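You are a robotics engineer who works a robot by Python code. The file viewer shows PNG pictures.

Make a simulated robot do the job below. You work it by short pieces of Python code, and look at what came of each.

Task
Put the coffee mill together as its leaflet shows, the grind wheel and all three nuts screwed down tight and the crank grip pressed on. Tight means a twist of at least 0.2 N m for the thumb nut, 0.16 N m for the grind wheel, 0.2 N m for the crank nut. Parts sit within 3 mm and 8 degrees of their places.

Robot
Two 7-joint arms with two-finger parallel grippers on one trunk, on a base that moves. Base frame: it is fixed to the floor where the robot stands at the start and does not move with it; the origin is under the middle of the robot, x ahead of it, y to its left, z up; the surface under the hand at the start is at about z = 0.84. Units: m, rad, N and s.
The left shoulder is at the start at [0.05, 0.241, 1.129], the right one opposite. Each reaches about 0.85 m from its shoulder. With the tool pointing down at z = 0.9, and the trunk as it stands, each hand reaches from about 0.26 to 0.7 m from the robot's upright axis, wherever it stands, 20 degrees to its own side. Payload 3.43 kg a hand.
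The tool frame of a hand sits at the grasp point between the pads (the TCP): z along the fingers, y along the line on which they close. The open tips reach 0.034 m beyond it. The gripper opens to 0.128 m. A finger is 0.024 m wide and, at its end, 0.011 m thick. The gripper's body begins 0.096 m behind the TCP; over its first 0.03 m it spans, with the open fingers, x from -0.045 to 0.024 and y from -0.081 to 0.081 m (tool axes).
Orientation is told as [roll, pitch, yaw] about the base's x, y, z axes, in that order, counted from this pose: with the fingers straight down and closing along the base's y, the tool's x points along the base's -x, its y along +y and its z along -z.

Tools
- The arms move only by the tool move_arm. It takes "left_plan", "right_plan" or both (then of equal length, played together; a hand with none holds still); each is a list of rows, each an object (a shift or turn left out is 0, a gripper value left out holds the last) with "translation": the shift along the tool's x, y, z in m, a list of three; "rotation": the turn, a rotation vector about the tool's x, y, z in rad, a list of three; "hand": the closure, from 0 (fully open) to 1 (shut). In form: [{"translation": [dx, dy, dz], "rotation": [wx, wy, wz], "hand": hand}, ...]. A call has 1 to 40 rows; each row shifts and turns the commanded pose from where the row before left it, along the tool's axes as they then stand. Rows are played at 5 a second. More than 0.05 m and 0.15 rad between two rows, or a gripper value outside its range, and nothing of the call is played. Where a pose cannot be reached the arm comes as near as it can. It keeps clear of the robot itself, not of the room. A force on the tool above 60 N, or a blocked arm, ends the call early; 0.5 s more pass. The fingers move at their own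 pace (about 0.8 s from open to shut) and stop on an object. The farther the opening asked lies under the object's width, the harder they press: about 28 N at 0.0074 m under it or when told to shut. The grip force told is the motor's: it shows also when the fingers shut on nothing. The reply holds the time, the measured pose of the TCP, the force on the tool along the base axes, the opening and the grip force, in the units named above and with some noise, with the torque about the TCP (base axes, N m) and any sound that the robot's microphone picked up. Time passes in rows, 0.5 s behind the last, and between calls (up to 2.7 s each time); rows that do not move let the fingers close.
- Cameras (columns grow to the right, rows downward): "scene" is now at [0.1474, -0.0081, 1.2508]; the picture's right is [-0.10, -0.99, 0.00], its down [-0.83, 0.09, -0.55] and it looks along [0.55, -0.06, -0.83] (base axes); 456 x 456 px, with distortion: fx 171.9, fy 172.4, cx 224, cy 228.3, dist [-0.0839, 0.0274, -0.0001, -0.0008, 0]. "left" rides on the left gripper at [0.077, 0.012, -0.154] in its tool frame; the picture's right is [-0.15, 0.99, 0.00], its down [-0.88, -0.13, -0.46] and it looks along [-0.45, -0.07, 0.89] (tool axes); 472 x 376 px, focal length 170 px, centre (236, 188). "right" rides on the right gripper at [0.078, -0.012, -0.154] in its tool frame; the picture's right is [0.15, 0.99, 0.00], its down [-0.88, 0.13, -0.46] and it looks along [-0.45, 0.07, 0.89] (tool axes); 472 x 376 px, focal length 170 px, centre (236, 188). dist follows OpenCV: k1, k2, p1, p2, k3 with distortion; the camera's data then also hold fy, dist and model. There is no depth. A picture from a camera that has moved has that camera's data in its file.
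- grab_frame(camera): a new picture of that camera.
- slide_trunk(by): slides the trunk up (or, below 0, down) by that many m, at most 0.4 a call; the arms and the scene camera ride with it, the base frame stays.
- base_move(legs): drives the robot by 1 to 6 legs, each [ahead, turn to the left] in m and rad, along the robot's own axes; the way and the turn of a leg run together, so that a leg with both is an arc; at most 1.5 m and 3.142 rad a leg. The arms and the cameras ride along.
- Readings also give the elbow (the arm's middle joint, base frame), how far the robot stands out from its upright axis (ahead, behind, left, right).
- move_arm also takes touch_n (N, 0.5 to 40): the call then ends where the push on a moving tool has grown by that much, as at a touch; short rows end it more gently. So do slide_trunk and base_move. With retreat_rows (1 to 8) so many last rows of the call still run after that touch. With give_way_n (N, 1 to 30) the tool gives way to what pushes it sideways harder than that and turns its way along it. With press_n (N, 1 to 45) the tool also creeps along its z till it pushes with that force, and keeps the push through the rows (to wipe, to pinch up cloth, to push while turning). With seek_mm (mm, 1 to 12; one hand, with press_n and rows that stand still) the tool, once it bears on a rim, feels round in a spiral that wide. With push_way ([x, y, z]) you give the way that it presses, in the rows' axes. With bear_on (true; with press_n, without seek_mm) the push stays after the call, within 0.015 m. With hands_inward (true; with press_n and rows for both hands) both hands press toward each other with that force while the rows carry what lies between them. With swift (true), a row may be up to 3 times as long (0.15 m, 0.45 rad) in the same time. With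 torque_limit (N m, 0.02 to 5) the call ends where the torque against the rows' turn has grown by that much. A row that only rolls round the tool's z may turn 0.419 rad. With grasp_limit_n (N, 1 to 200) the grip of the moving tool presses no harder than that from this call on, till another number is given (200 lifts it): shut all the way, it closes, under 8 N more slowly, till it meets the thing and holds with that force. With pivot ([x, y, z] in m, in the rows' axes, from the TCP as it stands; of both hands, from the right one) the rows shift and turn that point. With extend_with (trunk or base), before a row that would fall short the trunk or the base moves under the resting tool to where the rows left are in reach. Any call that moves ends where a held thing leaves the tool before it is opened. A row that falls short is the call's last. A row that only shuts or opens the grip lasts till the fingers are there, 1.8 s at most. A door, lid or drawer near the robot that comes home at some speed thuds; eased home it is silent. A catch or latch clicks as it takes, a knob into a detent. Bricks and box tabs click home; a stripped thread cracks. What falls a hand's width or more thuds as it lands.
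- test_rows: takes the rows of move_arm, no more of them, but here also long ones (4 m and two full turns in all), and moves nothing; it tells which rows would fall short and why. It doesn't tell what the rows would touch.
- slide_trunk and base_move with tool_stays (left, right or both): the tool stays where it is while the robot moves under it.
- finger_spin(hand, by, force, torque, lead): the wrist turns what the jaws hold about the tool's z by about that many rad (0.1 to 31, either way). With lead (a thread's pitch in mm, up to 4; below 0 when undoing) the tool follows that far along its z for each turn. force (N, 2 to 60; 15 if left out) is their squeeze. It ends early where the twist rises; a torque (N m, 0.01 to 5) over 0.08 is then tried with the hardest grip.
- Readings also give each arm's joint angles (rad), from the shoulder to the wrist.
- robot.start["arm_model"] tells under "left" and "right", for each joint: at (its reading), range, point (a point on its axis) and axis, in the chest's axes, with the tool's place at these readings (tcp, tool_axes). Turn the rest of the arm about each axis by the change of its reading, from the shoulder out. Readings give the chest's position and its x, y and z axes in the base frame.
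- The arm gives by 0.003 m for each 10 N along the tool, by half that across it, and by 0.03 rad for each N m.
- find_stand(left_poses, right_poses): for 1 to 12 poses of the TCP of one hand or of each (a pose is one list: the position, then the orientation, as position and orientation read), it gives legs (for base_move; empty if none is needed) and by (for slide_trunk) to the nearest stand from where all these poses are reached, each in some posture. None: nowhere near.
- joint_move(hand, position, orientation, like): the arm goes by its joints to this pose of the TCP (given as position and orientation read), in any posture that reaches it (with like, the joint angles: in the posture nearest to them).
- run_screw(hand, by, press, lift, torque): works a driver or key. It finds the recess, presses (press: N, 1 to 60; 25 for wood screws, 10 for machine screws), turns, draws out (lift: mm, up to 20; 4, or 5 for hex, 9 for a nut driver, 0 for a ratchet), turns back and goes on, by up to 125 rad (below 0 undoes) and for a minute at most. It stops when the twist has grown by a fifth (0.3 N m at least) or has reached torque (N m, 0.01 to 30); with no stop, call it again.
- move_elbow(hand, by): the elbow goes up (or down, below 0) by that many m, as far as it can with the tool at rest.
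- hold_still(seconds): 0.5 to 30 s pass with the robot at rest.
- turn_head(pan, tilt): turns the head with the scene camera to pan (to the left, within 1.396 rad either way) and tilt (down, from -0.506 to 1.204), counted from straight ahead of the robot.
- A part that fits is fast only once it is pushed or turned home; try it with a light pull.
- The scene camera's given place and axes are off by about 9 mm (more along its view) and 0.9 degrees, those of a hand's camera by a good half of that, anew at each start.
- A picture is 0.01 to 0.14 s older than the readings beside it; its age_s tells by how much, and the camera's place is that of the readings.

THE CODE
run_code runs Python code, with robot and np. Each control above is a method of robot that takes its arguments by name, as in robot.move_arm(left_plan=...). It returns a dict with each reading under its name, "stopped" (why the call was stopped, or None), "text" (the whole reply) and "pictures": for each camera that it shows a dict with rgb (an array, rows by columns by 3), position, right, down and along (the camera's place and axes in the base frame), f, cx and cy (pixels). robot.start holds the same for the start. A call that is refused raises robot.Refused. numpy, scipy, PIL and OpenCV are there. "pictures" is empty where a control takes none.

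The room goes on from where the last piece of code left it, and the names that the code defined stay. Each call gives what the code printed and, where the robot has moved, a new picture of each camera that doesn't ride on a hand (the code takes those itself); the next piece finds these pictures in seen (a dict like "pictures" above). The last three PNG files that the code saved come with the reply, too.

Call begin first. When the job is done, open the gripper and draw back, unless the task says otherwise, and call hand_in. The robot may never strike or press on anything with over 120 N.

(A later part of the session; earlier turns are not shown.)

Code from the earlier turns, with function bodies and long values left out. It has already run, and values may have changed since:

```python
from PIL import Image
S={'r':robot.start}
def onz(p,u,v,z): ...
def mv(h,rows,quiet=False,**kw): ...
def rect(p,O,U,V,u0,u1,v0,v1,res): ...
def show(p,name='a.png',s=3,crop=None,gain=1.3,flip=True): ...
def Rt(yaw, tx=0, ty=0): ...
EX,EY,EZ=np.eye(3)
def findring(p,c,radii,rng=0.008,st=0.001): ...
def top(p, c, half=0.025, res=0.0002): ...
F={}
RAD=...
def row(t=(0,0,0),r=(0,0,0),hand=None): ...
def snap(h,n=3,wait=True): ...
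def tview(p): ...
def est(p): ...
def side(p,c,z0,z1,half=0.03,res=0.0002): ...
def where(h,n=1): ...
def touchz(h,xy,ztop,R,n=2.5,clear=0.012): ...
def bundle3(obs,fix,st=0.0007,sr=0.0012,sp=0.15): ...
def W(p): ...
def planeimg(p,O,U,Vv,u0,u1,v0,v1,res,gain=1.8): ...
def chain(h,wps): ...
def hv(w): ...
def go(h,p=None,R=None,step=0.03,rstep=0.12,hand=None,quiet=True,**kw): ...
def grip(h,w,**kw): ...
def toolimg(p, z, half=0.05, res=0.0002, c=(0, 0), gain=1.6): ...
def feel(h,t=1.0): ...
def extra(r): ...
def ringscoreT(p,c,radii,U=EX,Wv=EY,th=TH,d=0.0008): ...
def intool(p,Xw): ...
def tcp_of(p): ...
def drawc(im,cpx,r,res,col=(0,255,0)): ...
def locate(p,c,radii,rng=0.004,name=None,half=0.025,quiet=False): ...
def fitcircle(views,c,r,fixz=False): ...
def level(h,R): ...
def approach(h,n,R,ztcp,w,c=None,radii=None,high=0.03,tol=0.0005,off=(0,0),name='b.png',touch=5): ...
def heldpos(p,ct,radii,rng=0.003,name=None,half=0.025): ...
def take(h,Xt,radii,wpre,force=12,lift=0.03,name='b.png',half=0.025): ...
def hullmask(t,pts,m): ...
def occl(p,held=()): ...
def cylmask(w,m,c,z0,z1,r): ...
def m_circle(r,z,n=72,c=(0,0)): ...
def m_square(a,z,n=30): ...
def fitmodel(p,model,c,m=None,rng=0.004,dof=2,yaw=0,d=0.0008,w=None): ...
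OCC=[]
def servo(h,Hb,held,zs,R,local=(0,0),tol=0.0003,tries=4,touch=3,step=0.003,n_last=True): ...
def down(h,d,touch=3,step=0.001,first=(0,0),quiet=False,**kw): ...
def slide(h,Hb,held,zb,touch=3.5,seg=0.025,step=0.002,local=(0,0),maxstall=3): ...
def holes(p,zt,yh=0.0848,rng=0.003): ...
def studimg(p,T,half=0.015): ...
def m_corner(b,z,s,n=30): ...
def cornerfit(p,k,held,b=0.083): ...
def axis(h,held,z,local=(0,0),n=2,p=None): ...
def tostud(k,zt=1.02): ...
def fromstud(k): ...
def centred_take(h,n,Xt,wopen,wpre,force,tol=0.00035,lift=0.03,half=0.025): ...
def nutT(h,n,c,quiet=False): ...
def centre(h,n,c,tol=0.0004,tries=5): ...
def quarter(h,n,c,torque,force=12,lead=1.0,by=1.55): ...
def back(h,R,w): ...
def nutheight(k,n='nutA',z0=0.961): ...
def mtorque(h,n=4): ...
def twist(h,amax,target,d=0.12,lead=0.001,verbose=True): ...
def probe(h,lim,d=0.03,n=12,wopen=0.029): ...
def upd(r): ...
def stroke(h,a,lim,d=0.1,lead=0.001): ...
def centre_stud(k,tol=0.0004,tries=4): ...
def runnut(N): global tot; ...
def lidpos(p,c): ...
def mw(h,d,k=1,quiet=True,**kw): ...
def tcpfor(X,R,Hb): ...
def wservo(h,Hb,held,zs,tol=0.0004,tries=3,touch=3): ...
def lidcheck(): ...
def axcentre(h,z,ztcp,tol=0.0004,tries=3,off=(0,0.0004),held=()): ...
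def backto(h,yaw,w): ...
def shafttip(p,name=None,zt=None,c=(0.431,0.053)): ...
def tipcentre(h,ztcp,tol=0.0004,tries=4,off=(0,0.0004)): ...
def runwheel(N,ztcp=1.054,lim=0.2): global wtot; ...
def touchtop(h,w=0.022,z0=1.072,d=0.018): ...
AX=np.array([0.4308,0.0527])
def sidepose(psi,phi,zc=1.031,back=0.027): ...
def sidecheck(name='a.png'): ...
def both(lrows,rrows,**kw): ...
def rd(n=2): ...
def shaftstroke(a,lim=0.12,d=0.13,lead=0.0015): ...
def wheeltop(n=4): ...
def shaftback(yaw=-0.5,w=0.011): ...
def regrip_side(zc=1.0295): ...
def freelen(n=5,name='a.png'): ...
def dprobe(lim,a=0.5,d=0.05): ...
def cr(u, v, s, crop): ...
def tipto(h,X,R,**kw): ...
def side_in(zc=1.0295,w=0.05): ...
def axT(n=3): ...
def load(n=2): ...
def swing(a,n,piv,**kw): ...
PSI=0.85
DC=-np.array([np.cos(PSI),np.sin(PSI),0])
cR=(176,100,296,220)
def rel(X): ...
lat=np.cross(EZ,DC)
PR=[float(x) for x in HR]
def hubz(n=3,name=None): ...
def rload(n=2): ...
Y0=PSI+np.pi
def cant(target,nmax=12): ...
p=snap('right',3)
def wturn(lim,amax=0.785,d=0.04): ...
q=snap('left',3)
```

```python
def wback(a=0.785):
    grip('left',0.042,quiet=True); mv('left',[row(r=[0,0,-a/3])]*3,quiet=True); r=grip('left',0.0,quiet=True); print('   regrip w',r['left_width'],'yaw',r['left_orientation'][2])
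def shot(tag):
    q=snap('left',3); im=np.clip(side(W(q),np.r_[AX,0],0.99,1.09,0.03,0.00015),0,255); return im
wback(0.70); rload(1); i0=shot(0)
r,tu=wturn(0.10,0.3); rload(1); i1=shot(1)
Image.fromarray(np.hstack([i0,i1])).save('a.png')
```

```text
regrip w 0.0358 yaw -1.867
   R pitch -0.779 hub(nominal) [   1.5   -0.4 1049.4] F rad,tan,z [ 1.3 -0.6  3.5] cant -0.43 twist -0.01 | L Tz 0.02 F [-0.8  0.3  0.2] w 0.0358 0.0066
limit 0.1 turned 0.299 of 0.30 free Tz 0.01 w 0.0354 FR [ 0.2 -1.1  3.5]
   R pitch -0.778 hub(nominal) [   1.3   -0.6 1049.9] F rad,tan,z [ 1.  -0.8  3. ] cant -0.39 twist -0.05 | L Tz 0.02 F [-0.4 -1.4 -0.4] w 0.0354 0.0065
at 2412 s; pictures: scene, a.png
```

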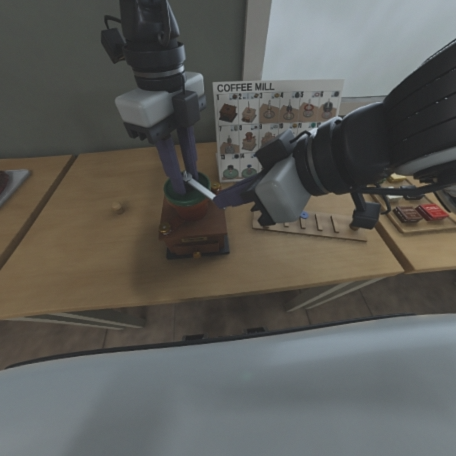

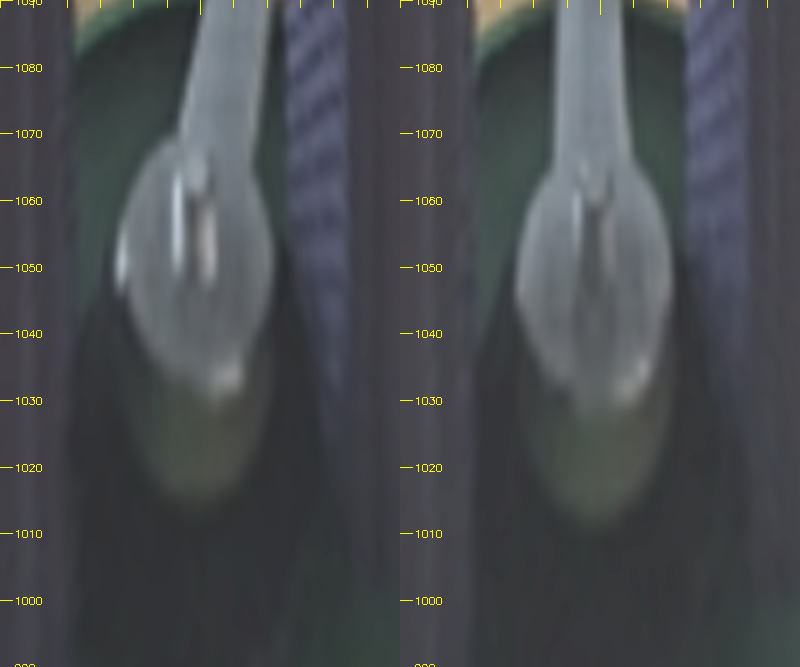

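```python
grip('left',0.046,quiet=True)
mv('left',[row(r=[0,0,0.05])]*2,quiet=True)
mw('left',[0,0,0.075],8,touch_n=5)
go('left',[0.45,0.17,1.14],Rt(3.0)); go('left',[0.42,0.33,1.10],Rt(1.5))
t,Ra=where('right'); hubc=np.r_[AX,1.041]; HR2=Ra.T@(hubc-t); print(HR2*1000); PR2=[float(x) for x in HR2]
for i in range(4):
    mv('right',[row(r=[0,0.015,0])]*3,quiet=True,pivot=PR2); m,M=rload(1)
p=snap('right',3); show(p,'a.png',6,crop=cR)
```

```text
[-72.0494   0.4104  85.7015]
   R pitch -0.735 hub(nominal) [   0.4    0.7 1049. ] F rad,tan,z [ 0.  -0.2  0.5] cant -0.11 twist -0.02 | L Tz -0.01 F [ 0.4 -0.3  0.3] w 0.0454 0.0065
   R pitch -0.690 hub(nominal) [   0.5    0.1 1048.4] F rad,tan,z [-0.2 -0.2  0.1] cant -0.01 twist -0.06 | L Tz -0.04 F [-0.4 -0.1  0. ] w 0.0454 0.0065
   R pitch -0.647 hub(nominal) [   0.     0.4 1048. ] F rad,tan,z [ 0.   0.6 -0.1] cant 0.00 twist 0.05 | L Tz 0.01 F [0.1 0.2 0.2] w 0.0454 0.0065
   R pitch -0.600 hub(nominal) [  -0.5   -0.  1049. ] F rad,tan,z [-0.6  0.  -0.5] cant 0.02 twist -0.01 | L Tz 0.03 F [ 0.1 -0.1 -0.1] w 0.0454 0.0065
at 2429 s; pictures: scene, a.png
```

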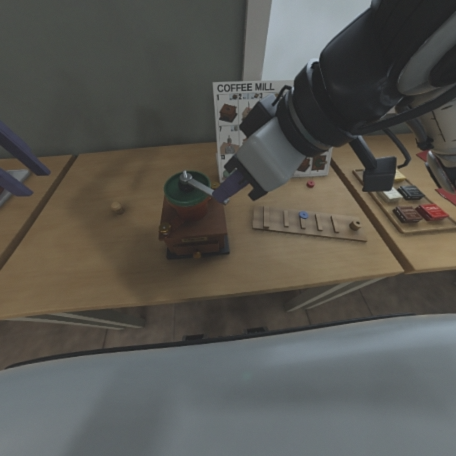

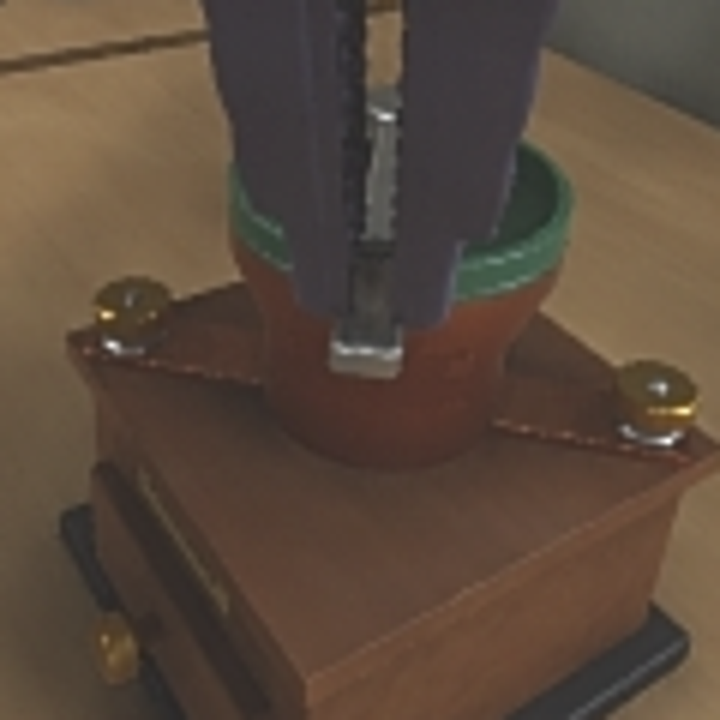

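```python
mv('right',[row(r=[0,0.015,0])]*3,quiet=True,pivot=PR2)
r=mw('right',[0,0,0.035],18,touch_n=3,quiet=False)
p=snap('right',2); show(p,'a.png',6,crop=cR)
RP2=Rt(PSI,0,-0.545)
if not r['stopped']:
    t,Ra=where('right')
    go('right',[0.40,-0.16,t[2]+0.005],RP2,step=0.015)
    tipto('right',[0.53,-0.185,0.93],RP2,step=0.015)
    tipto('right',[0.53,-0.185,0.872],RP2,step=0.008,touch_n=3)
    p=snap('right',2); show(p,'b.png',3,crop=(136,60,336,260))
```

```text
right t 2433.8 p [0.3612, -0.0283, 1.1098] o [0.01, -0.557, 0.84] F [-0.3, -0.2, -0.8] T [-0.03, 0.0, -0.02] w 0.0065 g 27.9 stop None
   > right joints allow a turn about the tool's z of: [5.236, -0.698]
   !! ['right hand out of reach, approached as far as the arm can: row 10 (row 10: joint 7 at its end (1 is at the shoulder); short by 0.012 m and 0.0 rad)']
right t 2439.3 p [0.478, -0.186, 1.0103] o [0.001, -0.544, 0.846] F [1.5, -0.8, 0.3] T [-0.01, 0.02, 0.0] w 0.0065 g 28.3 stop None
   > right hand out of reach, approached as far as the arm can: row 10 (row 10: joint 7 at its end (1 is at the shoulder); short by 0.012 m and 0.0 rad)
   > right joints allow a turn about the tool's z of: [5.934, 0.0]
   !! ['right hand out of reach, approached as far as the arm can: row 2 (row 2: joint 7 at its end (1 is at the shoulder); short by 0.006 m and 0.017 rad)']
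right t 2440.3 p [0.4798, -0.187, 1.0018] o [0.004, -0.544, 0.829] F [-0.6, -0.4, -0.3] T [-0.02, 0.02, 0.01] w 0.0065 g 27.9 stop None
   > right hand out of reach, approached as far as the arm can: row 2 (row 2: joint 7 at its end (1 is at the shoulder); short by 0.006 m and 0.017 rad)
   > right joints allow a turn about the tool's z of: [5.934, 0.0]
at 2441 s; pictures: scene, a.png, b.png
```

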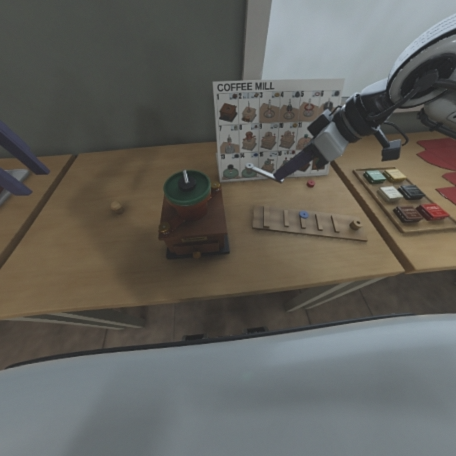

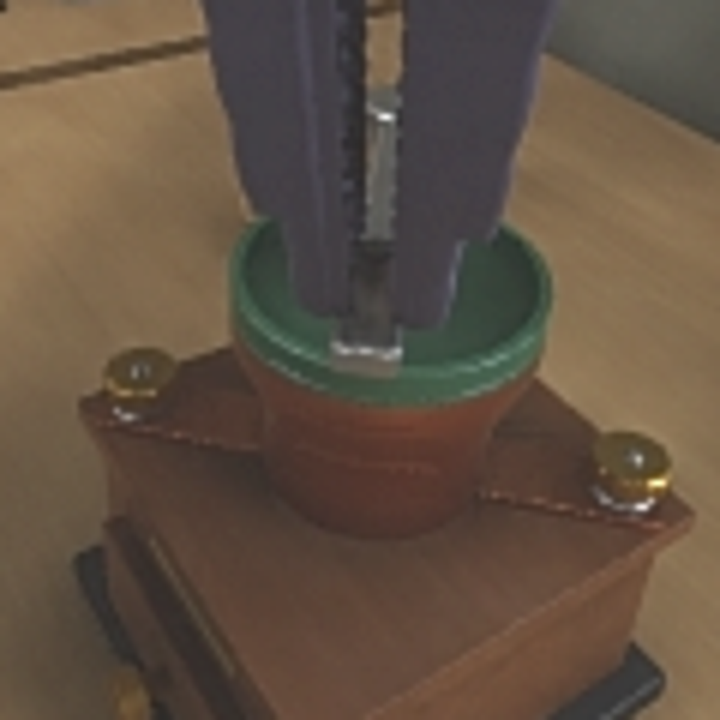

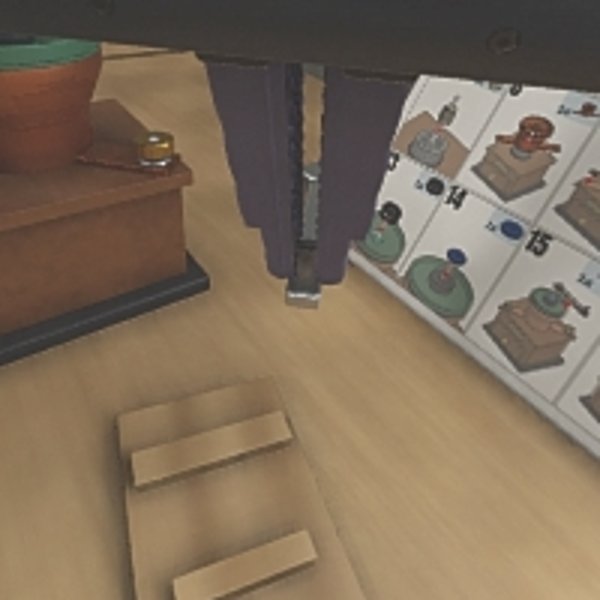

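```python
cc=(136,60,336,260); w=W(p)
for uv,z in (((272,377),0.848),((360,600),0.848),((352,258),0.84),((595,458),0.84)): print(onz(w,*cr(*uv,3,cc),z))
RP3=Rt(0.4,0,-0.545)
def tp(X,R): return np.array(X,float)-0.034*R[:,2]
txt=robot.test_rows(right_plan=chain('right',[(tp([0.52,-0.15,0.96],RP3),RP3),(tp([0.524,-0.14,0.85],RP3),RP3)]))['text']; print(txt)
if 'every row' in txt:
    tipto('right',[0.52,-0.15,0.96],RP3,step=0.012,rstep=0.08)
    tipto('right',[0.524,-0.14,0.872],RP3,step=0.008,touch_n=3)
    p=snap('right',2); show(p,'b.png',3,crop=(136,60,336,260))
```

```text
[ 0.5065 -0.1313  0.848 ]
[ 0.4743 -0.2493  0.848 ]
[ 0.6366 -0.0553  0.84  ]
[ 0.6333 -0.2701  0.84  ]
every row is in reach
at 2447 s; pictures: scene, b.png
```

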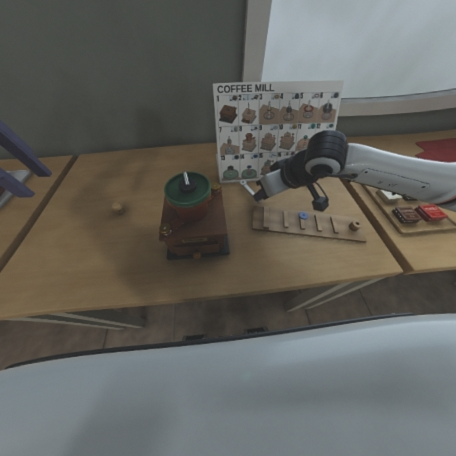

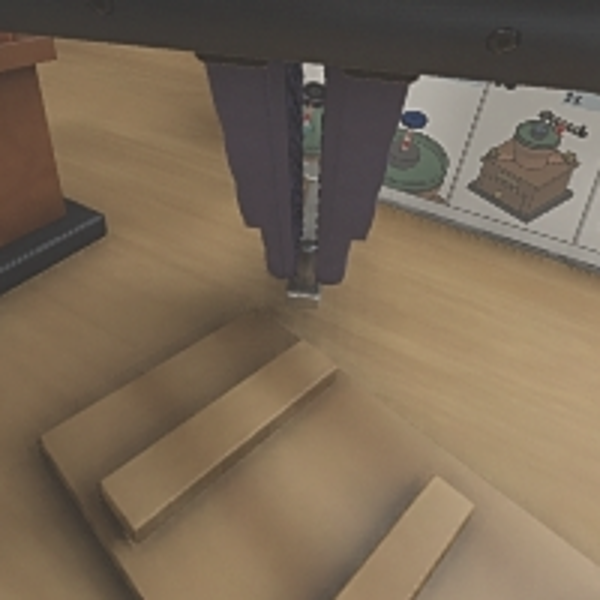

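```python
mw('right',[0.005,0,0],1)
r=mw('right',[0,0,-0.024],20,touch_n=2.5,quiet=False)
t,Ra=where('right'); print('corner',t+0.034*Ra[:,2]+0.012*Ra[:,0])
mv('right',[row(hand=hv(0.012)),row(),row(hand=hv(0.022)),row(),row(),row()],quiet=True)
mw('right',[0,0,0.06],6)
p=snap('right',2); show(p,'a.png',3,crop=(136,60,336,260))
go('right',[0.46,-0.24,0.96],Rt(-0.2),hand=hv(0.042))
p,X,Xt=approach('right','blue',Rt(-0.2),0.8895,0.042,high=0.025)
F['blue']=X; show(p,'c.png',3,crop=(136,60,336,260))
```

```text
right t 2451.5 p [0.5134, -0.1499, 0.8824] o [-0.001, -0.544, 0.399] F [0.4, -0.7, 0.1] T [0.0, -0.03, -0.04] w 0.0065 g 27.8 stop stopped in row 17 (right hand): the force on the tool changed by as much as was asked; the commanded pose now lies on the row's line, as far along as the tool got
   > right joints allow a turn about the tool's z of: [6.109, -0.698]
   > stopped in row 17 (right hand): the force on the tool changed by as much as was asked; the commanded pose now lies on the row's line, as far along as the tool got
corner [ 0.5202 -0.1467  0.8475]
  at z 0.9135 part in tool [ 0.95  2.08 52.96] step [ 1.   2.1 12. ]
  at z 0.9021 part in tool [ 0.21 -1.5  41.59] step [ 0.2 -1.6  9.6]
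  at z 0.8921 part in tool [-0.01  1.3  31.55] step [0.  1.3 2.6]
  at z 0.8890 part in tool [-0.01 -0.85 28.48] step [-0.  -0.9 -0.5]
  at z 0.8901 part in tool [ 0.05  0.15 29.5 ] step [0.  0.1 0.6]
world [ 0.4442 -0.2727  0.8606] tool(mm) [-0.   0.2 29.5] score 1.19
tcp [ 0.4441 -0.2729  0.8901]
at 2465 s; pictures: scene, a.png, b.png, c.png
```

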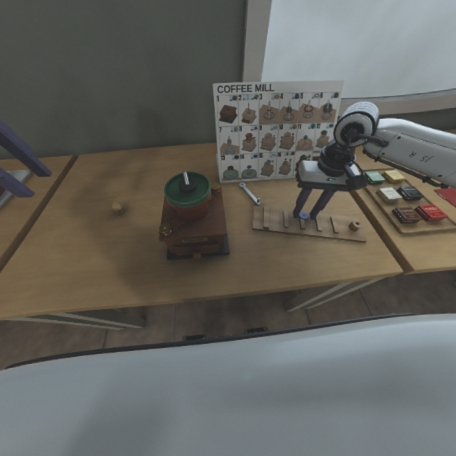

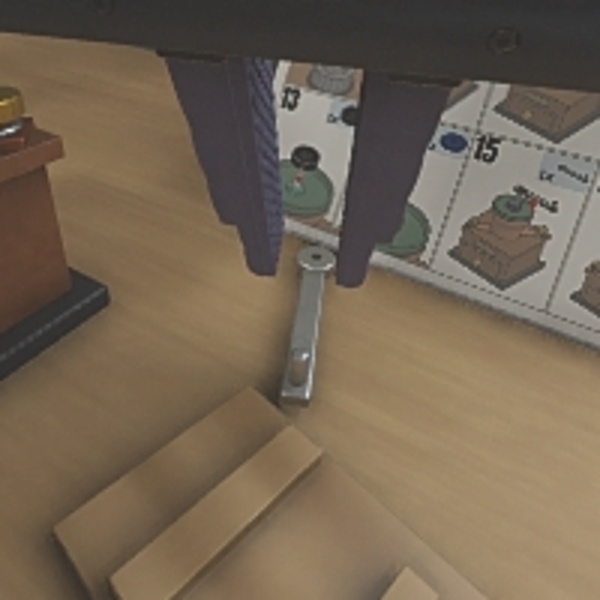

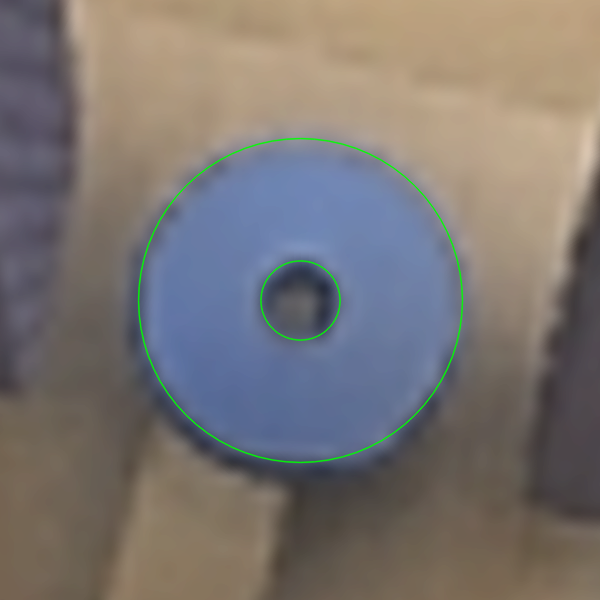

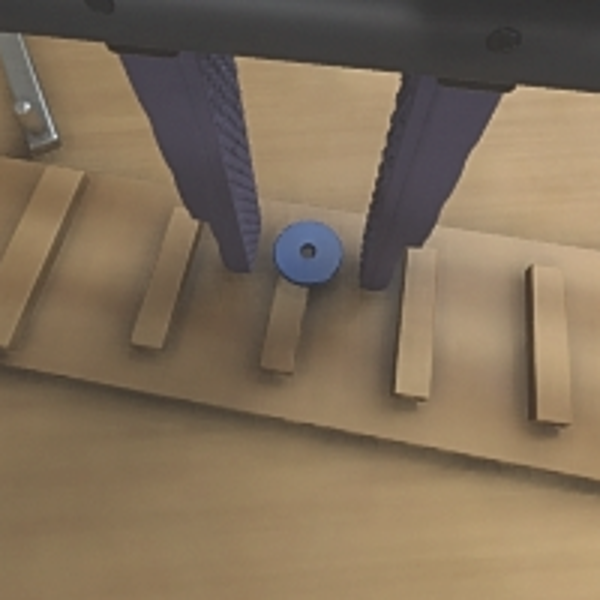

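```python
p,H=take('right',Xt,RAD['blue'],0.033,12,lift=0.03)
Hb=np.array([H[0],H[1],H[2]+0.004]); held=[(Hb[0],Hb[1],0.029,0.034,0.0145)]
go('right',[0.44,-0.2,1.02],Rt(0)); go('right',[0.44,-0.10,1.115],Rt(0)); go('right',[AX[0],AX[1],1.115],Rt(0),step=0.02)
p=snap('right',3); H=heldpos(p,H,RAD['blue'],name='b.png')
p,ok=servo('right',Hb,held,[1.068,1.063],Rt(0))
show(p,'a.png',4,crop=(166,100,306,260))
```

```text
right t 2466.3 p [0.4436, -0.2731, 0.8898] o [0.008, 0.002, -0.204] F [-0.8, -0.5, -0.9] T [0.02, -0.03, 0.0] w 0.0273 g 10.5 stop None
   > right joints allow a turn about the tool's z of: [5.061, -0.873]
held at (tool mm) [-0.44 -0.2  29.5 ] score 1.14
held at (tool mm) [-0.63 -0.26 29.5 ] score 1.13
width 0.0273 force 10.5 [-0.3, -0.2, -0.3]
held at (tool mm) [-0.36 -0.21 29.5 ] score 0.74
  z 1.0808 err [ 0.74  1.03 12.79] box [431.2  52.9] 0.0001 sc 6.2 61
  z 1.0683 err [-0.98 -0.07  5.32] box [430.9  53. ] -0.0020 sc 6.2 60
  z 1.0622 err [-0.6  -0.81 -0.81] box [431.5  52.8] -0.0040 sc 6.0 59
  z 1.0622 err [-0.6  -0.79 -0.76] box [431.6  52.8] -0.0041 sc 6.0 59
  z 1.0623 err [-0.03 -0.68 -0.73] box [430.7  53.5] -0.0031 sc 6.2 59
  z 1.0626 err [ 0.16  0.1  -0.37] box [430.5  52.4] -0.0043 sc 6.1 57
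at 2481 s; pictures: scene, b.png, a.png
```

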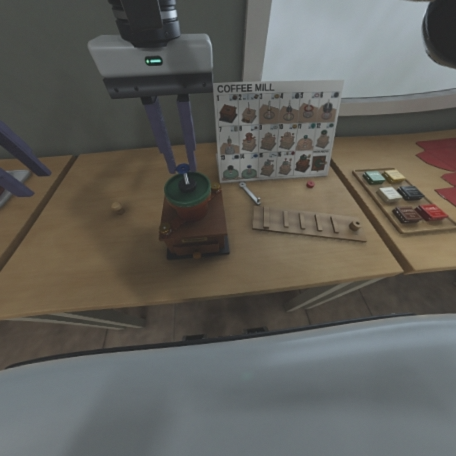

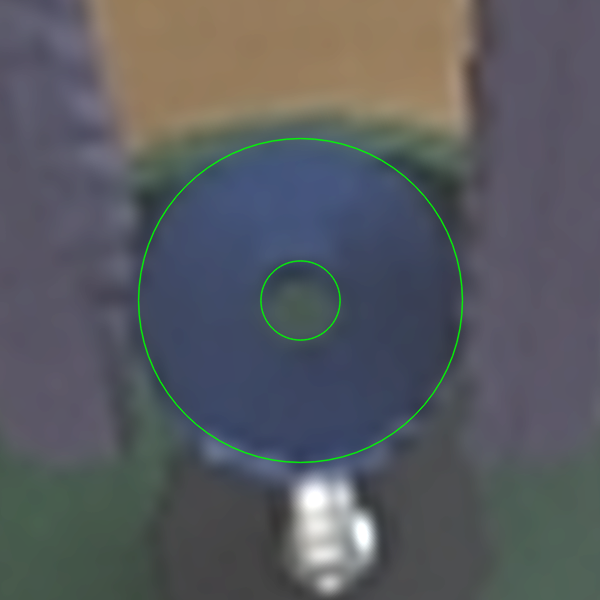

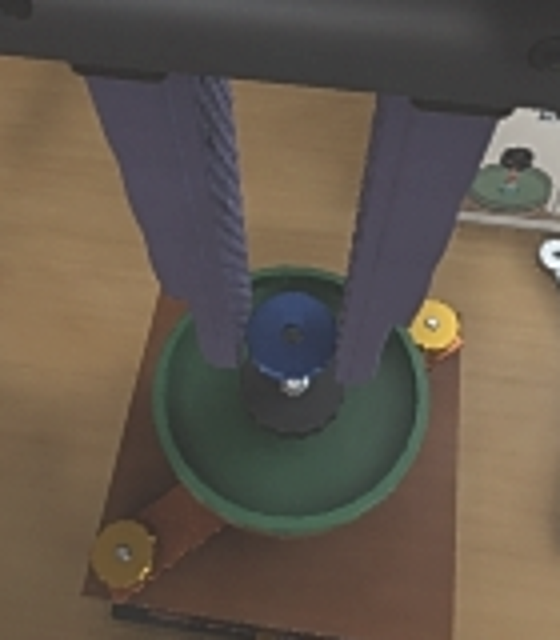

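```python
p,ok=slide('right',Hb,held,1.026,seg=0.012,step=0.0012,maxstall=2)
t,Ra=where('right'); zb=(t+Ra@Hb)[2]; print(zb)
show(p,'a.png',4,crop=(166,100,306,260))
if zb<1.0305:
    mv('right',[row([0,0,-0.0005])],quiet=True); grip('right',0.038,quiet=True); mw('right',[0,0,0.05],5)
    p=snap('right',3); show(p,'b.png',4,crop=(166,80,306,240))
```

```text
z 1.0626 err [0.09 0.02] box [430.5  52.4] F [-0.5, 0.8, 1.2]
  z 1.0500 err [0.11 1.13] box [431.6  52.9] F [0.1, 1.0, 0.1]
  z 1.0386 err [0.39 0.68] box [431.   53.8] F [0.1, 0.0, -0.3]
   touch at 1.0285 []
  z 1.0285 err [ 0.07 -0.28] box [430.9  52.3] F [0.5, -1.0, -0.4]
   touch at 1.0284 []
  z 1.0285 err [-0.26  0.38] box [430.4  52.9] F [0.6, -0.3, 0.0]
1.0284498275204568
at 2496 s; pictures: scene, a.png, b.png
```

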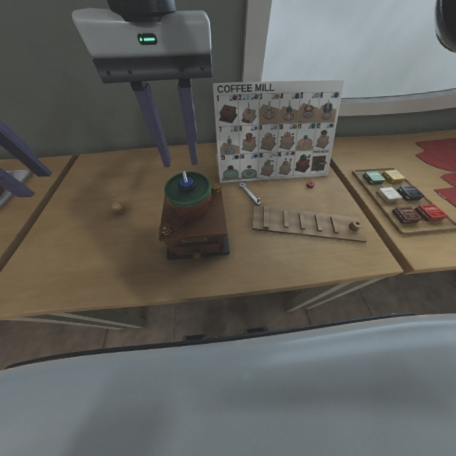

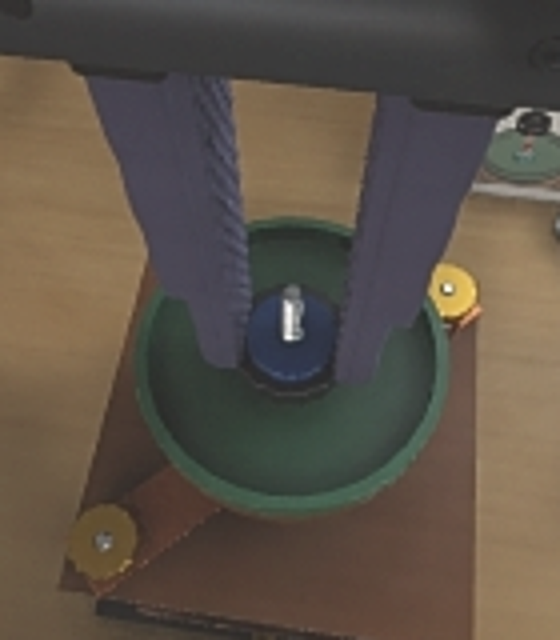

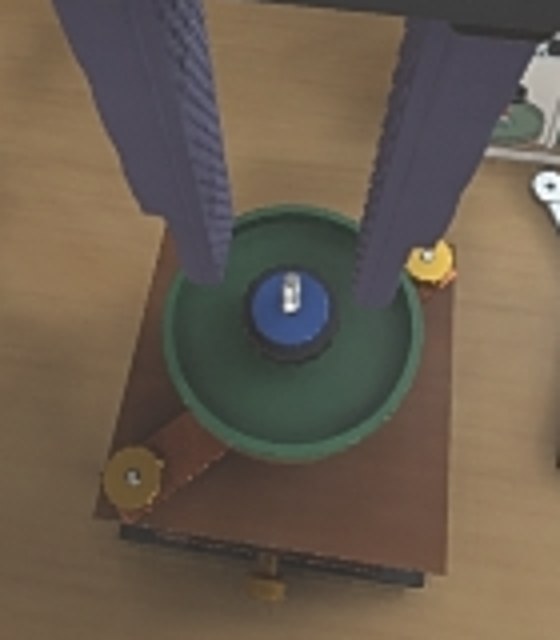

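```python
go('right',[0.46,-0.10,1.115],Rt(-0.8),hand=hv(0.03)); go('right',[0.54,-0.13,1.02],Rt(-2.0)); 
F['crank']=np.array([0.610,-0.108,0.8505]); RK=Rt(0.4-np.pi)
go('right',[0.575,-0.122,0.925],RK,step=0.015)
p=snap('right',4); X,sc=findring(W(p),F['crank'],RAD['crank'],rng=0.008); print(X,sc); F['crank']=X
Image.fromarray(np.clip(rect(tview(p),intool(p,np.r_[X[:2],0.8465])*[0,0,1],-EY,-EX,-0.03,0.03,-0.055,0.08,0.00014)*1.4,0,255).astype(np.uint8)).save('a.png')
print(intool(p,X)*1000,S['r']['right_joint angles'])
```

```text
[ 0.6078 -0.1086  0.8505] 1.588185945753419
[36.4416  0.5017 74.0993] [1.871, 0.265, -2.046, 1.108, -1.127, 1.37, 0.319]
at 2503 s; pictures: scene, a.png
```

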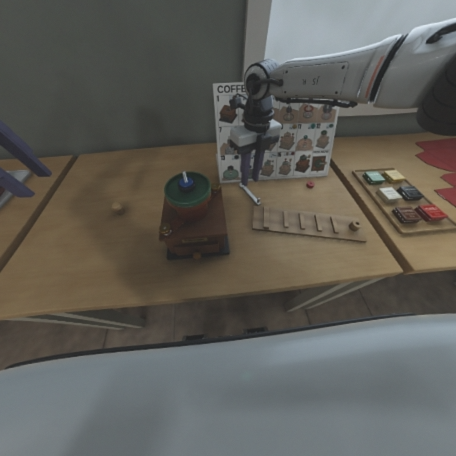

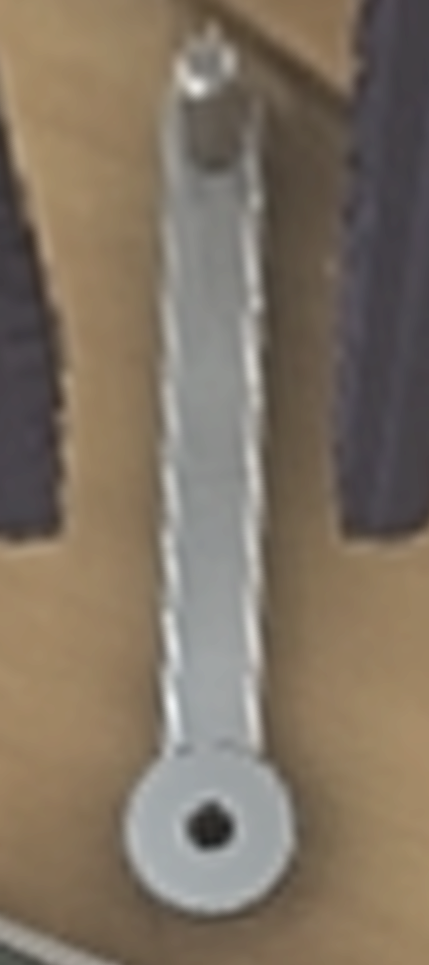

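```python
p,X,Xt=approach('right','crank',RK,0.8752,0.028,high=0.025,off=(0.036,0.0))
p,H=take('right',Xt,RAD['crank'],0.02,200,lift=0.03,half=0.02)
print(mtorque('right',2))
```

```text
at z 0.9000 part in tool [36.51 -0.76 49.61] step [ 0.6 -0.6 12.9]
  at z 0.8868 part in tool [35.8   1.   36.36] step [-0.2  1.1  8.7]
  at z 0.8800 part in tool [35.26 -0.45 29.22] step [-0.9 -0.5  4.5]
  at z 0.8753 part in tool [35.32  0.43 24.76] step [-0.7  0.5  0.1]
  at z 0.8751 part in tool [36.72 -0.41 24.82] step [ 0.9 -0.5  0.1]
world [ 0.6084 -0.1084  0.8505] tool(mm) [35.83  0.18 24.81] score 1.66
tcp [ 0.5753 -0.1223  0.8753]
right t 2512.9 p [0.5753, -0.1224, 0.8756] o [-0.001, -0.006, -2.734] F [-0.6, -0.2, 0.3] T [-0.03, -0.01, 0.0] w 0.0131 g 28.0 stop None
   > right joints allow a turn about the tool's z of: [2.793, -3.316]
held at (tool mm) [35.33  0.17 24.81] score 1.59
held at (tool mm) [35.26  0.23 24.81] score 1.43
width 0.0131 force 27.9 [0.1, -0.1, -0.3]
(array([ 0.2  ,  0.16 , -0.125]), array([0.035, 0.02 , 0.005]))
at 2516 s; pictures: scene, b.png
```

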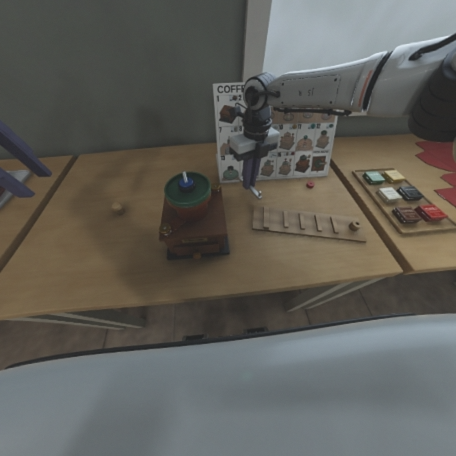

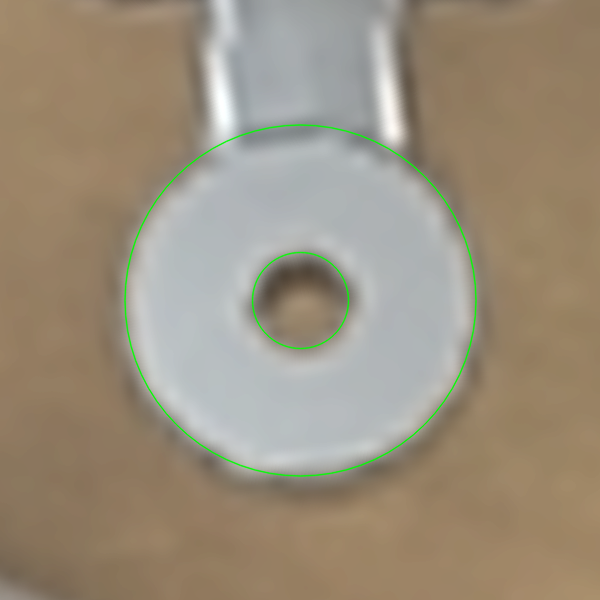

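```python
Hb=np.array([0.0356,0.0002,0.0353]); held=[(Hb[0],Hb[1],0.024,0.035,0.0125),(0.018,0,0.028,0.035,0.009),(0,0,0.028,0.035,0.009),(-0.02,0,0.028,0.035,0.009),(-0.04,0,0.028,0.035,0.009),(-0.059,0,0.009,0.035,0.009)]
RK2=Rt(0.9)
go('right',[0.54,-0.14,1.0],RK,step=0.02); go('right',[0.49,-0.12,1.10],Rt(-1.3),step=0.02); go('right',[0.46,-0.03,1.125],Rt(0.2),step=0.02)
print(robot.test_rows(right_plan=chain('right',[(tcpfor([AX[0],AX[1],1.085],RK2,Hb),RK2),(tcpfor([AX[0],AX[1],1.03],RK2,Hb),RK2)]))['text'])
go('right',tcpfor([AX[0],AX[1],1.085],RK2,Hb),RK2,step=0.015)
p=snap('right',3); H=heldpos(p,H,RAD['crank'],name='b.png',half=0.02); print(S['r']['right_joint angles'])
p,ok=servo('right',Hb,held,[1.070,1.063],RK2)
show(p,'a.png',5,crop=(166,100,306,260))
```

```text
every row is in reach
held at (tool mm) [35.99 -0.15 24.81] score 1.36
[2.021, -0.15, -1.466, 0.935, -1.218, 1.854, -2.88]
  z 1.0839 err [-0.88 -0.5  13.91] box [432.  53.] -0.0060 sc 5.5 57
  z 1.0703 err [0.56 0.18 7.32] box [432.   53.4] -0.0038 sc 5.5 56
  z 1.0625 err [-0.35  0.14 -0.5 ] box [432.   52.5] -0.0045 sc 5.4 56
  z 1.0625 err [-0.41  0.02 -0.5 ] box [432.   52.5] -0.0039 sc 5.4 56
  z 1.0639 err [-0.38 -0.05  0.95] box [432.1  53.2] -0.0026 sc 5.5 53
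  z 1.0621 err [-0.43 -0.1  -0.9 ] box [431.5  53.3] -0.0057 sc 5.6 54
at 2534 s; pictures: scene, b.png, a.png
```

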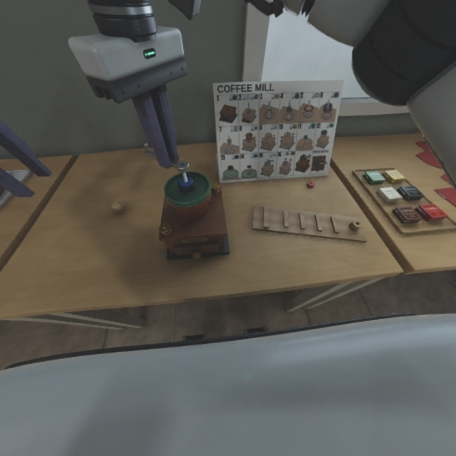

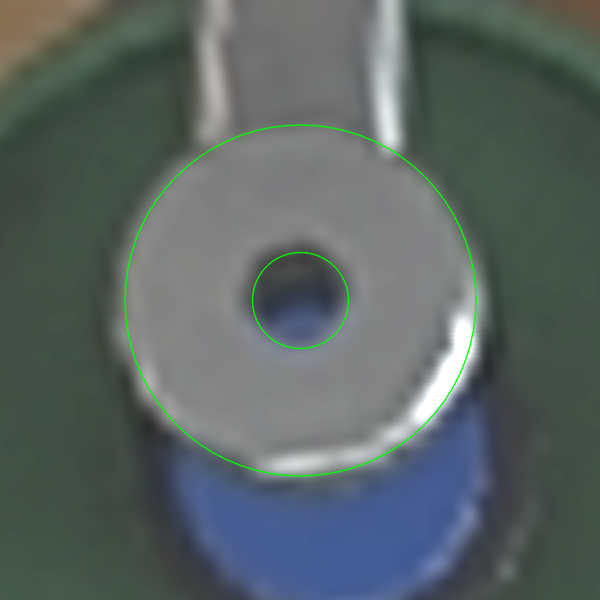

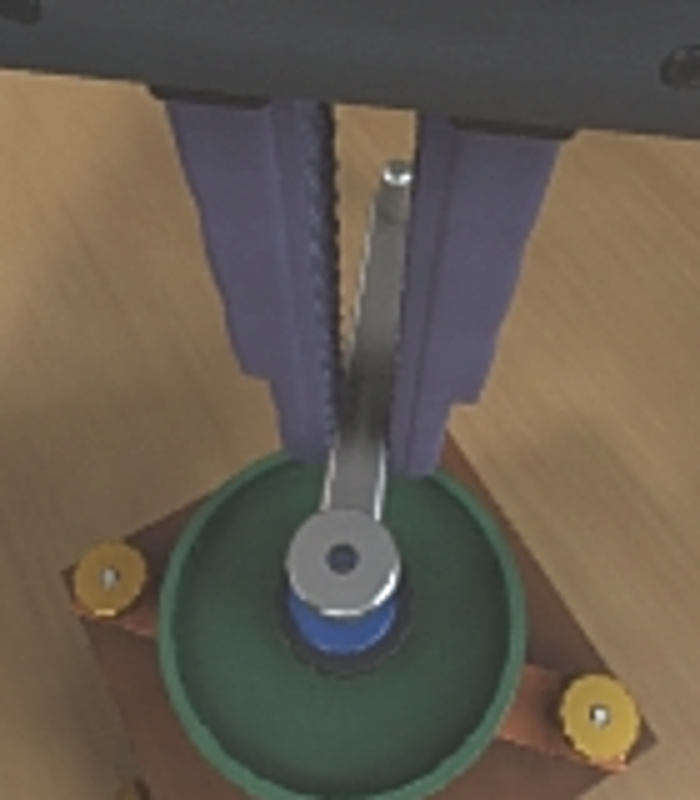

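```python
p,ok=slide('right',Hb,held,1.029,seg=0.012,step=0.0012,maxstall=2)
t,Ra=where('right'); zb=(t+Ra@Hb)[2]; print(zb)
if zb<1.034:
    r,t=down('right',0.003,5,0.0005); t,Ra=where('right'); print((t+Ra@Hb)[2])
    pa=snap('right',3); show(pa,'a.png',5,crop=(166,100,306,260))
    grip('right',0.019,quiet=True); upd(robot.hold_still(seconds=1.0))
    p=snap('right',3); show(p,'b.png',5,crop=(166,100,306,260))
```

```text
z 1.0621 err [-0.43  0.01] box [431.5  53.4] F [0.5, 0.3, -1.1]
  z 1.0508 err [ 0.62 -0.4 ] box [431.6  54.3] F [0.1, 0.2, 0.0]
  z 1.0396 err [0.45 0.05] box [431.6  53.6] F [-0.7, -0.3, -0.5]
   touch at 1.0310 []
  z 1.0310 err [ 0.12 -0.83] box [431.9  52.4] F [-0.4, -0.7, 0.3]
   touch at 1.0315 []
  z 1.0315 err [-0.64  0.23] box [431.9  53.4] F [0.0, -0.1, 0.8]
1.0315574488902082
down: tcp [0.4531 0.0803 1.067 ] F [-0.5, 0.7, 0.9] T [-0.06, 0.03, -0.02] w 0.0131 STOP []
1.0314797744799422
at 2550 s; pictures: scene, a.png, b.png
```

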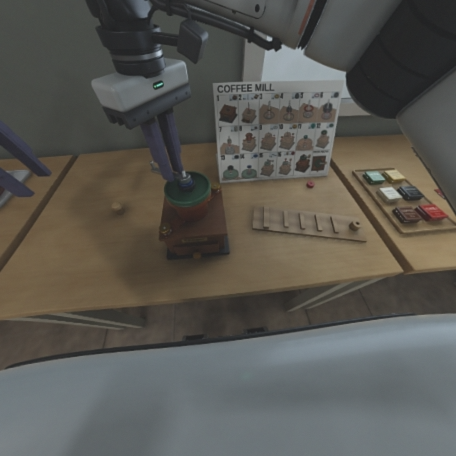

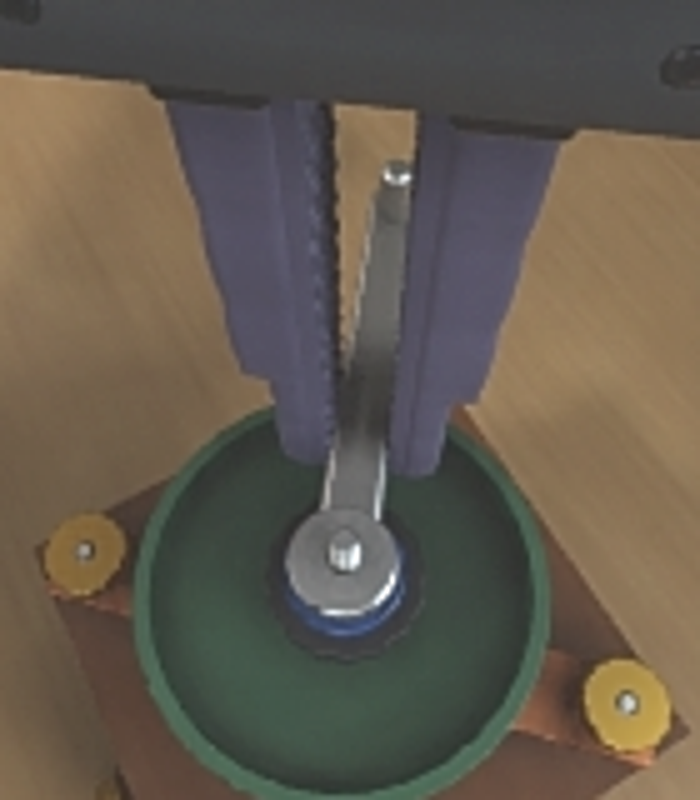

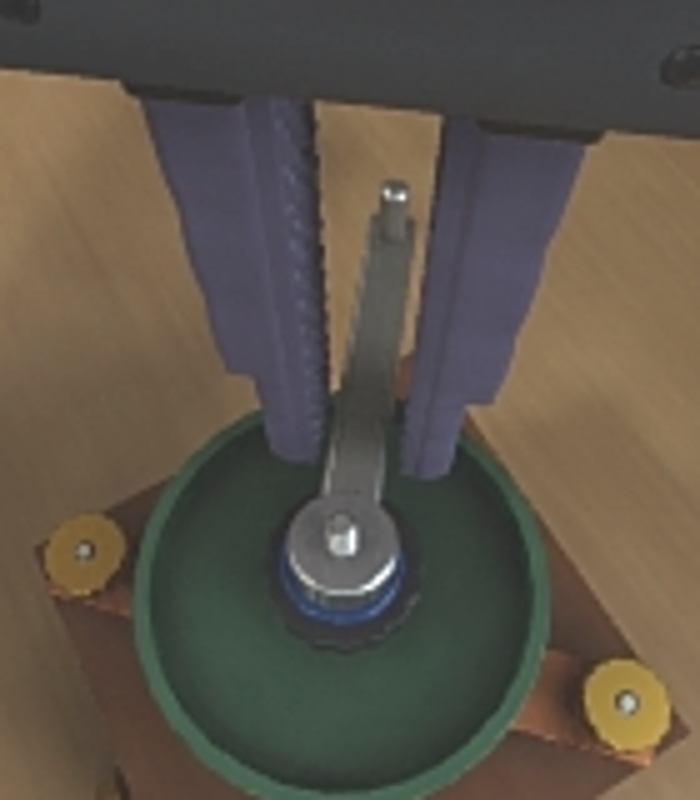

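```python
grip('right',0.03,quiet=True); mw('right',[0,0,0.06],6)
go('right',[0.46,-0.08,1.125],Rt(0.3),hand=hv(0.042)); go('right',[0.55,-0.30,1.0],Rt(0)); 
p,X,Xt=approach('right','rnut',Rt(0),0.8795,0.042,high=0.035)
F['rnut']=X; show(p,'a.png',4,crop=(166,100,306,260))
```

```text
at z 0.9170 part in tool [ 1.02 -0.78 62.4 ] step [ 0.9 -0.8 25.5]
  at z 0.8904 part in tool [-0.01 -0.01 35.75] step [-0.1 -0.   7.9]
  at z 0.8822 part in tool [ 0.57  0.58 27.57] step [0.8 0.6 2.7]
  at z 0.8794 part in tool [-0.47  0.32 24.79] step [-0.5  0.3 -0.1]
world [ 0.5861 -0.3581  0.8546] tool(mm) [-0.53 -0.05 24.9 ] score 1.08
tcp [ 0.5855 -0.3581  0.8795]
at 2563 s; pictures: scene, b.png, a.png
```

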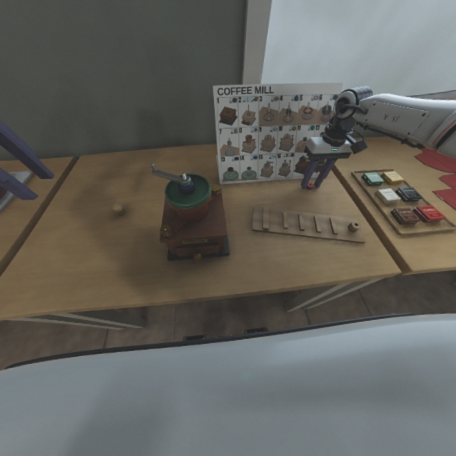

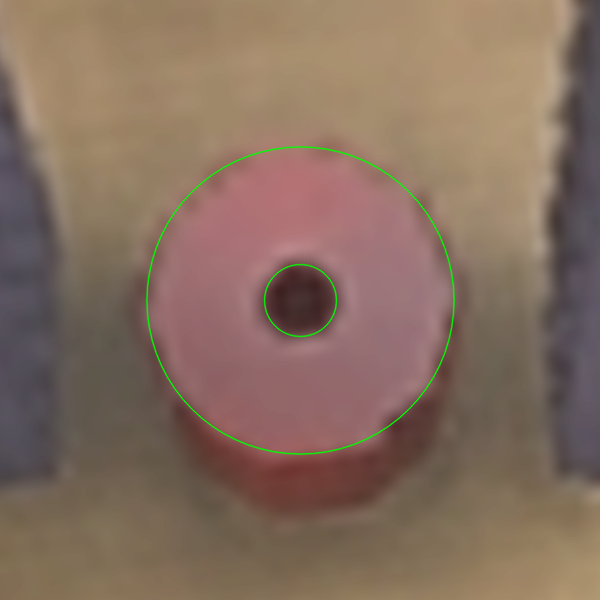

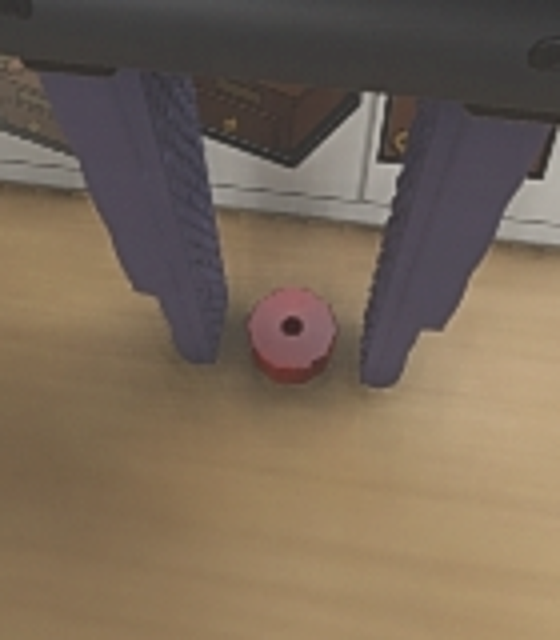

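```python
p,H=centred_take('right','rnut',Xt,0.042,0.031,15,tol=0.0005)
go('right',[0.585,-0.25,0.985],Rt(0))
p=snap('right',5); show(p,'a.png',3,crop=(60,90,400,260),gain=1.3)
Hb=np.array([H[0],H[1],H[2]+0.0146]); held=[(Hb[0],Hb[1],0.024,0.040,0.0135)]
OCC+= [(r_*np.cos(0.9),r_*np.sin(0.9),1.015,1.045,0.010) for r_ in (0.05,0.065,0.08,0.095)]
go('right',[0.46,-0.10,1.125],Rt(0)); go('right',[AX[0],AX[1],1.125],Rt(0),step=0.02)
p=snap('right',3); H=heldpos(p,H,RAD['rnut'],name='b.png'); show(p,'c.png',4,crop=(166,80,306,260))
```

```text
before closing [-0.4929 -0.0499 24.8995]
right t 2565.5 p [0.5858, -0.358, 0.8798] o [0.002, -0.002, 0.005] F [0.2, -0.2, -0.3] T [-0.01, -0.03, 0.03] w 0.0246 g 13.4 stop None
   > right joints allow a turn about the tool's z of: [5.76, -0.175]
held at (tool mm) [-0.56 -0.06 24.9 ] score 0.99
held at (tool mm) [-0.82 -0.16 24.9 ] score 1.00
width 0.0246 force 13.7 [0.0, -0.4, 0.1]
held at (tool mm) [-0.56 -0.06 24.9 ] score 0.85
at 2574 s; pictures: scene, a.png, b.png, c.png
```

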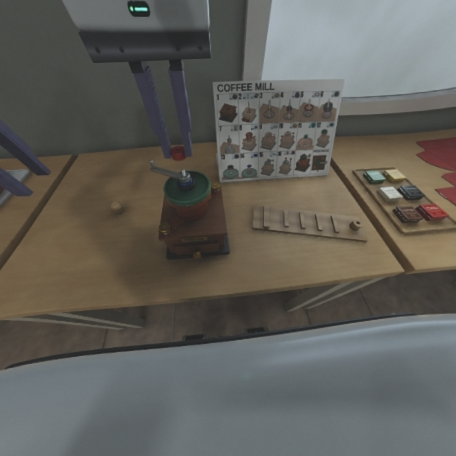

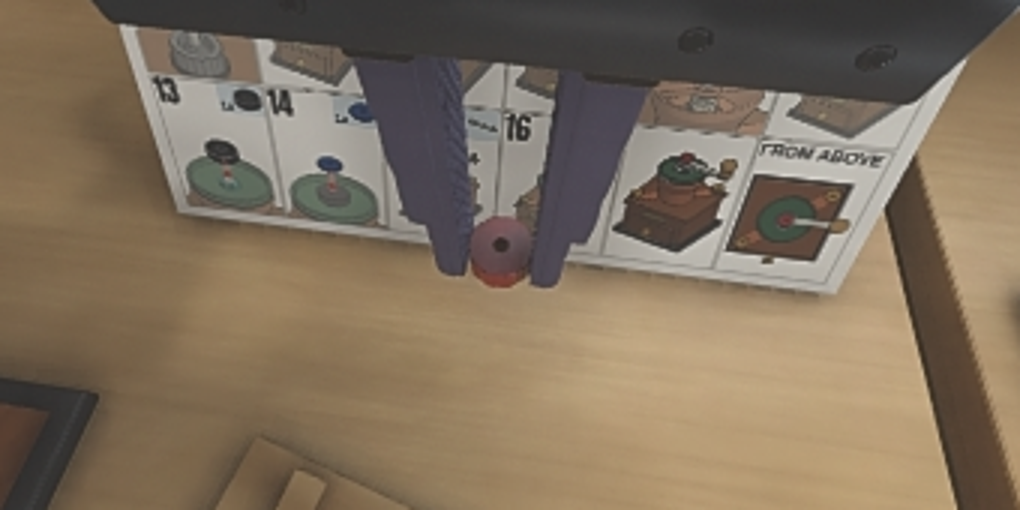

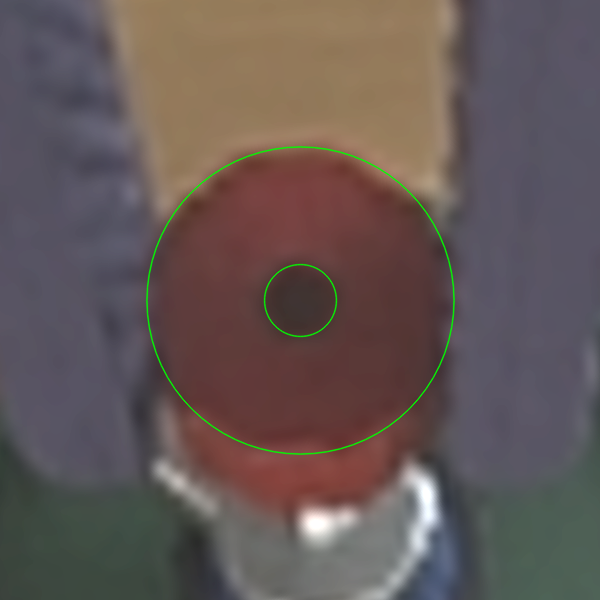

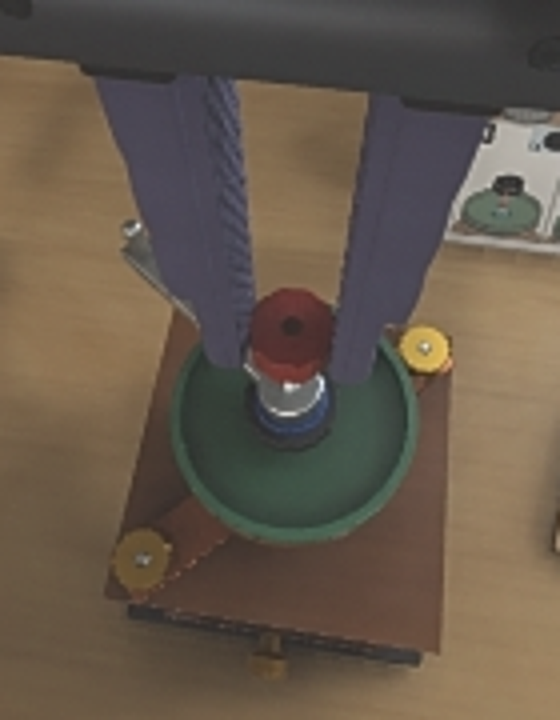

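```python
go('right',[AX[0]+0.035,AX[1],1.105],Rt(0),step=0.01)
T,p,info=axis('right',held,1.058,n=4); print(info)
c0=np.r_[info[0][:2],1.058]
im=np.clip(top(W(p),c0,0.015,0.00005)*1.2,0,255).astype(np.uint8).copy(); drawc(im,(300,300),0.003,0.00005); Image.fromarray(im).save('a.png')
show(p,'b.png',5,crop=(176,110,296,230))
```

```text
(array([0.4311, 0.0532, 0.    ]), np.float64(-0.004834717433077046), np.float64(5.409553527832031), 61)
at 2576 s; pictures: scene, a.png, b.png
```

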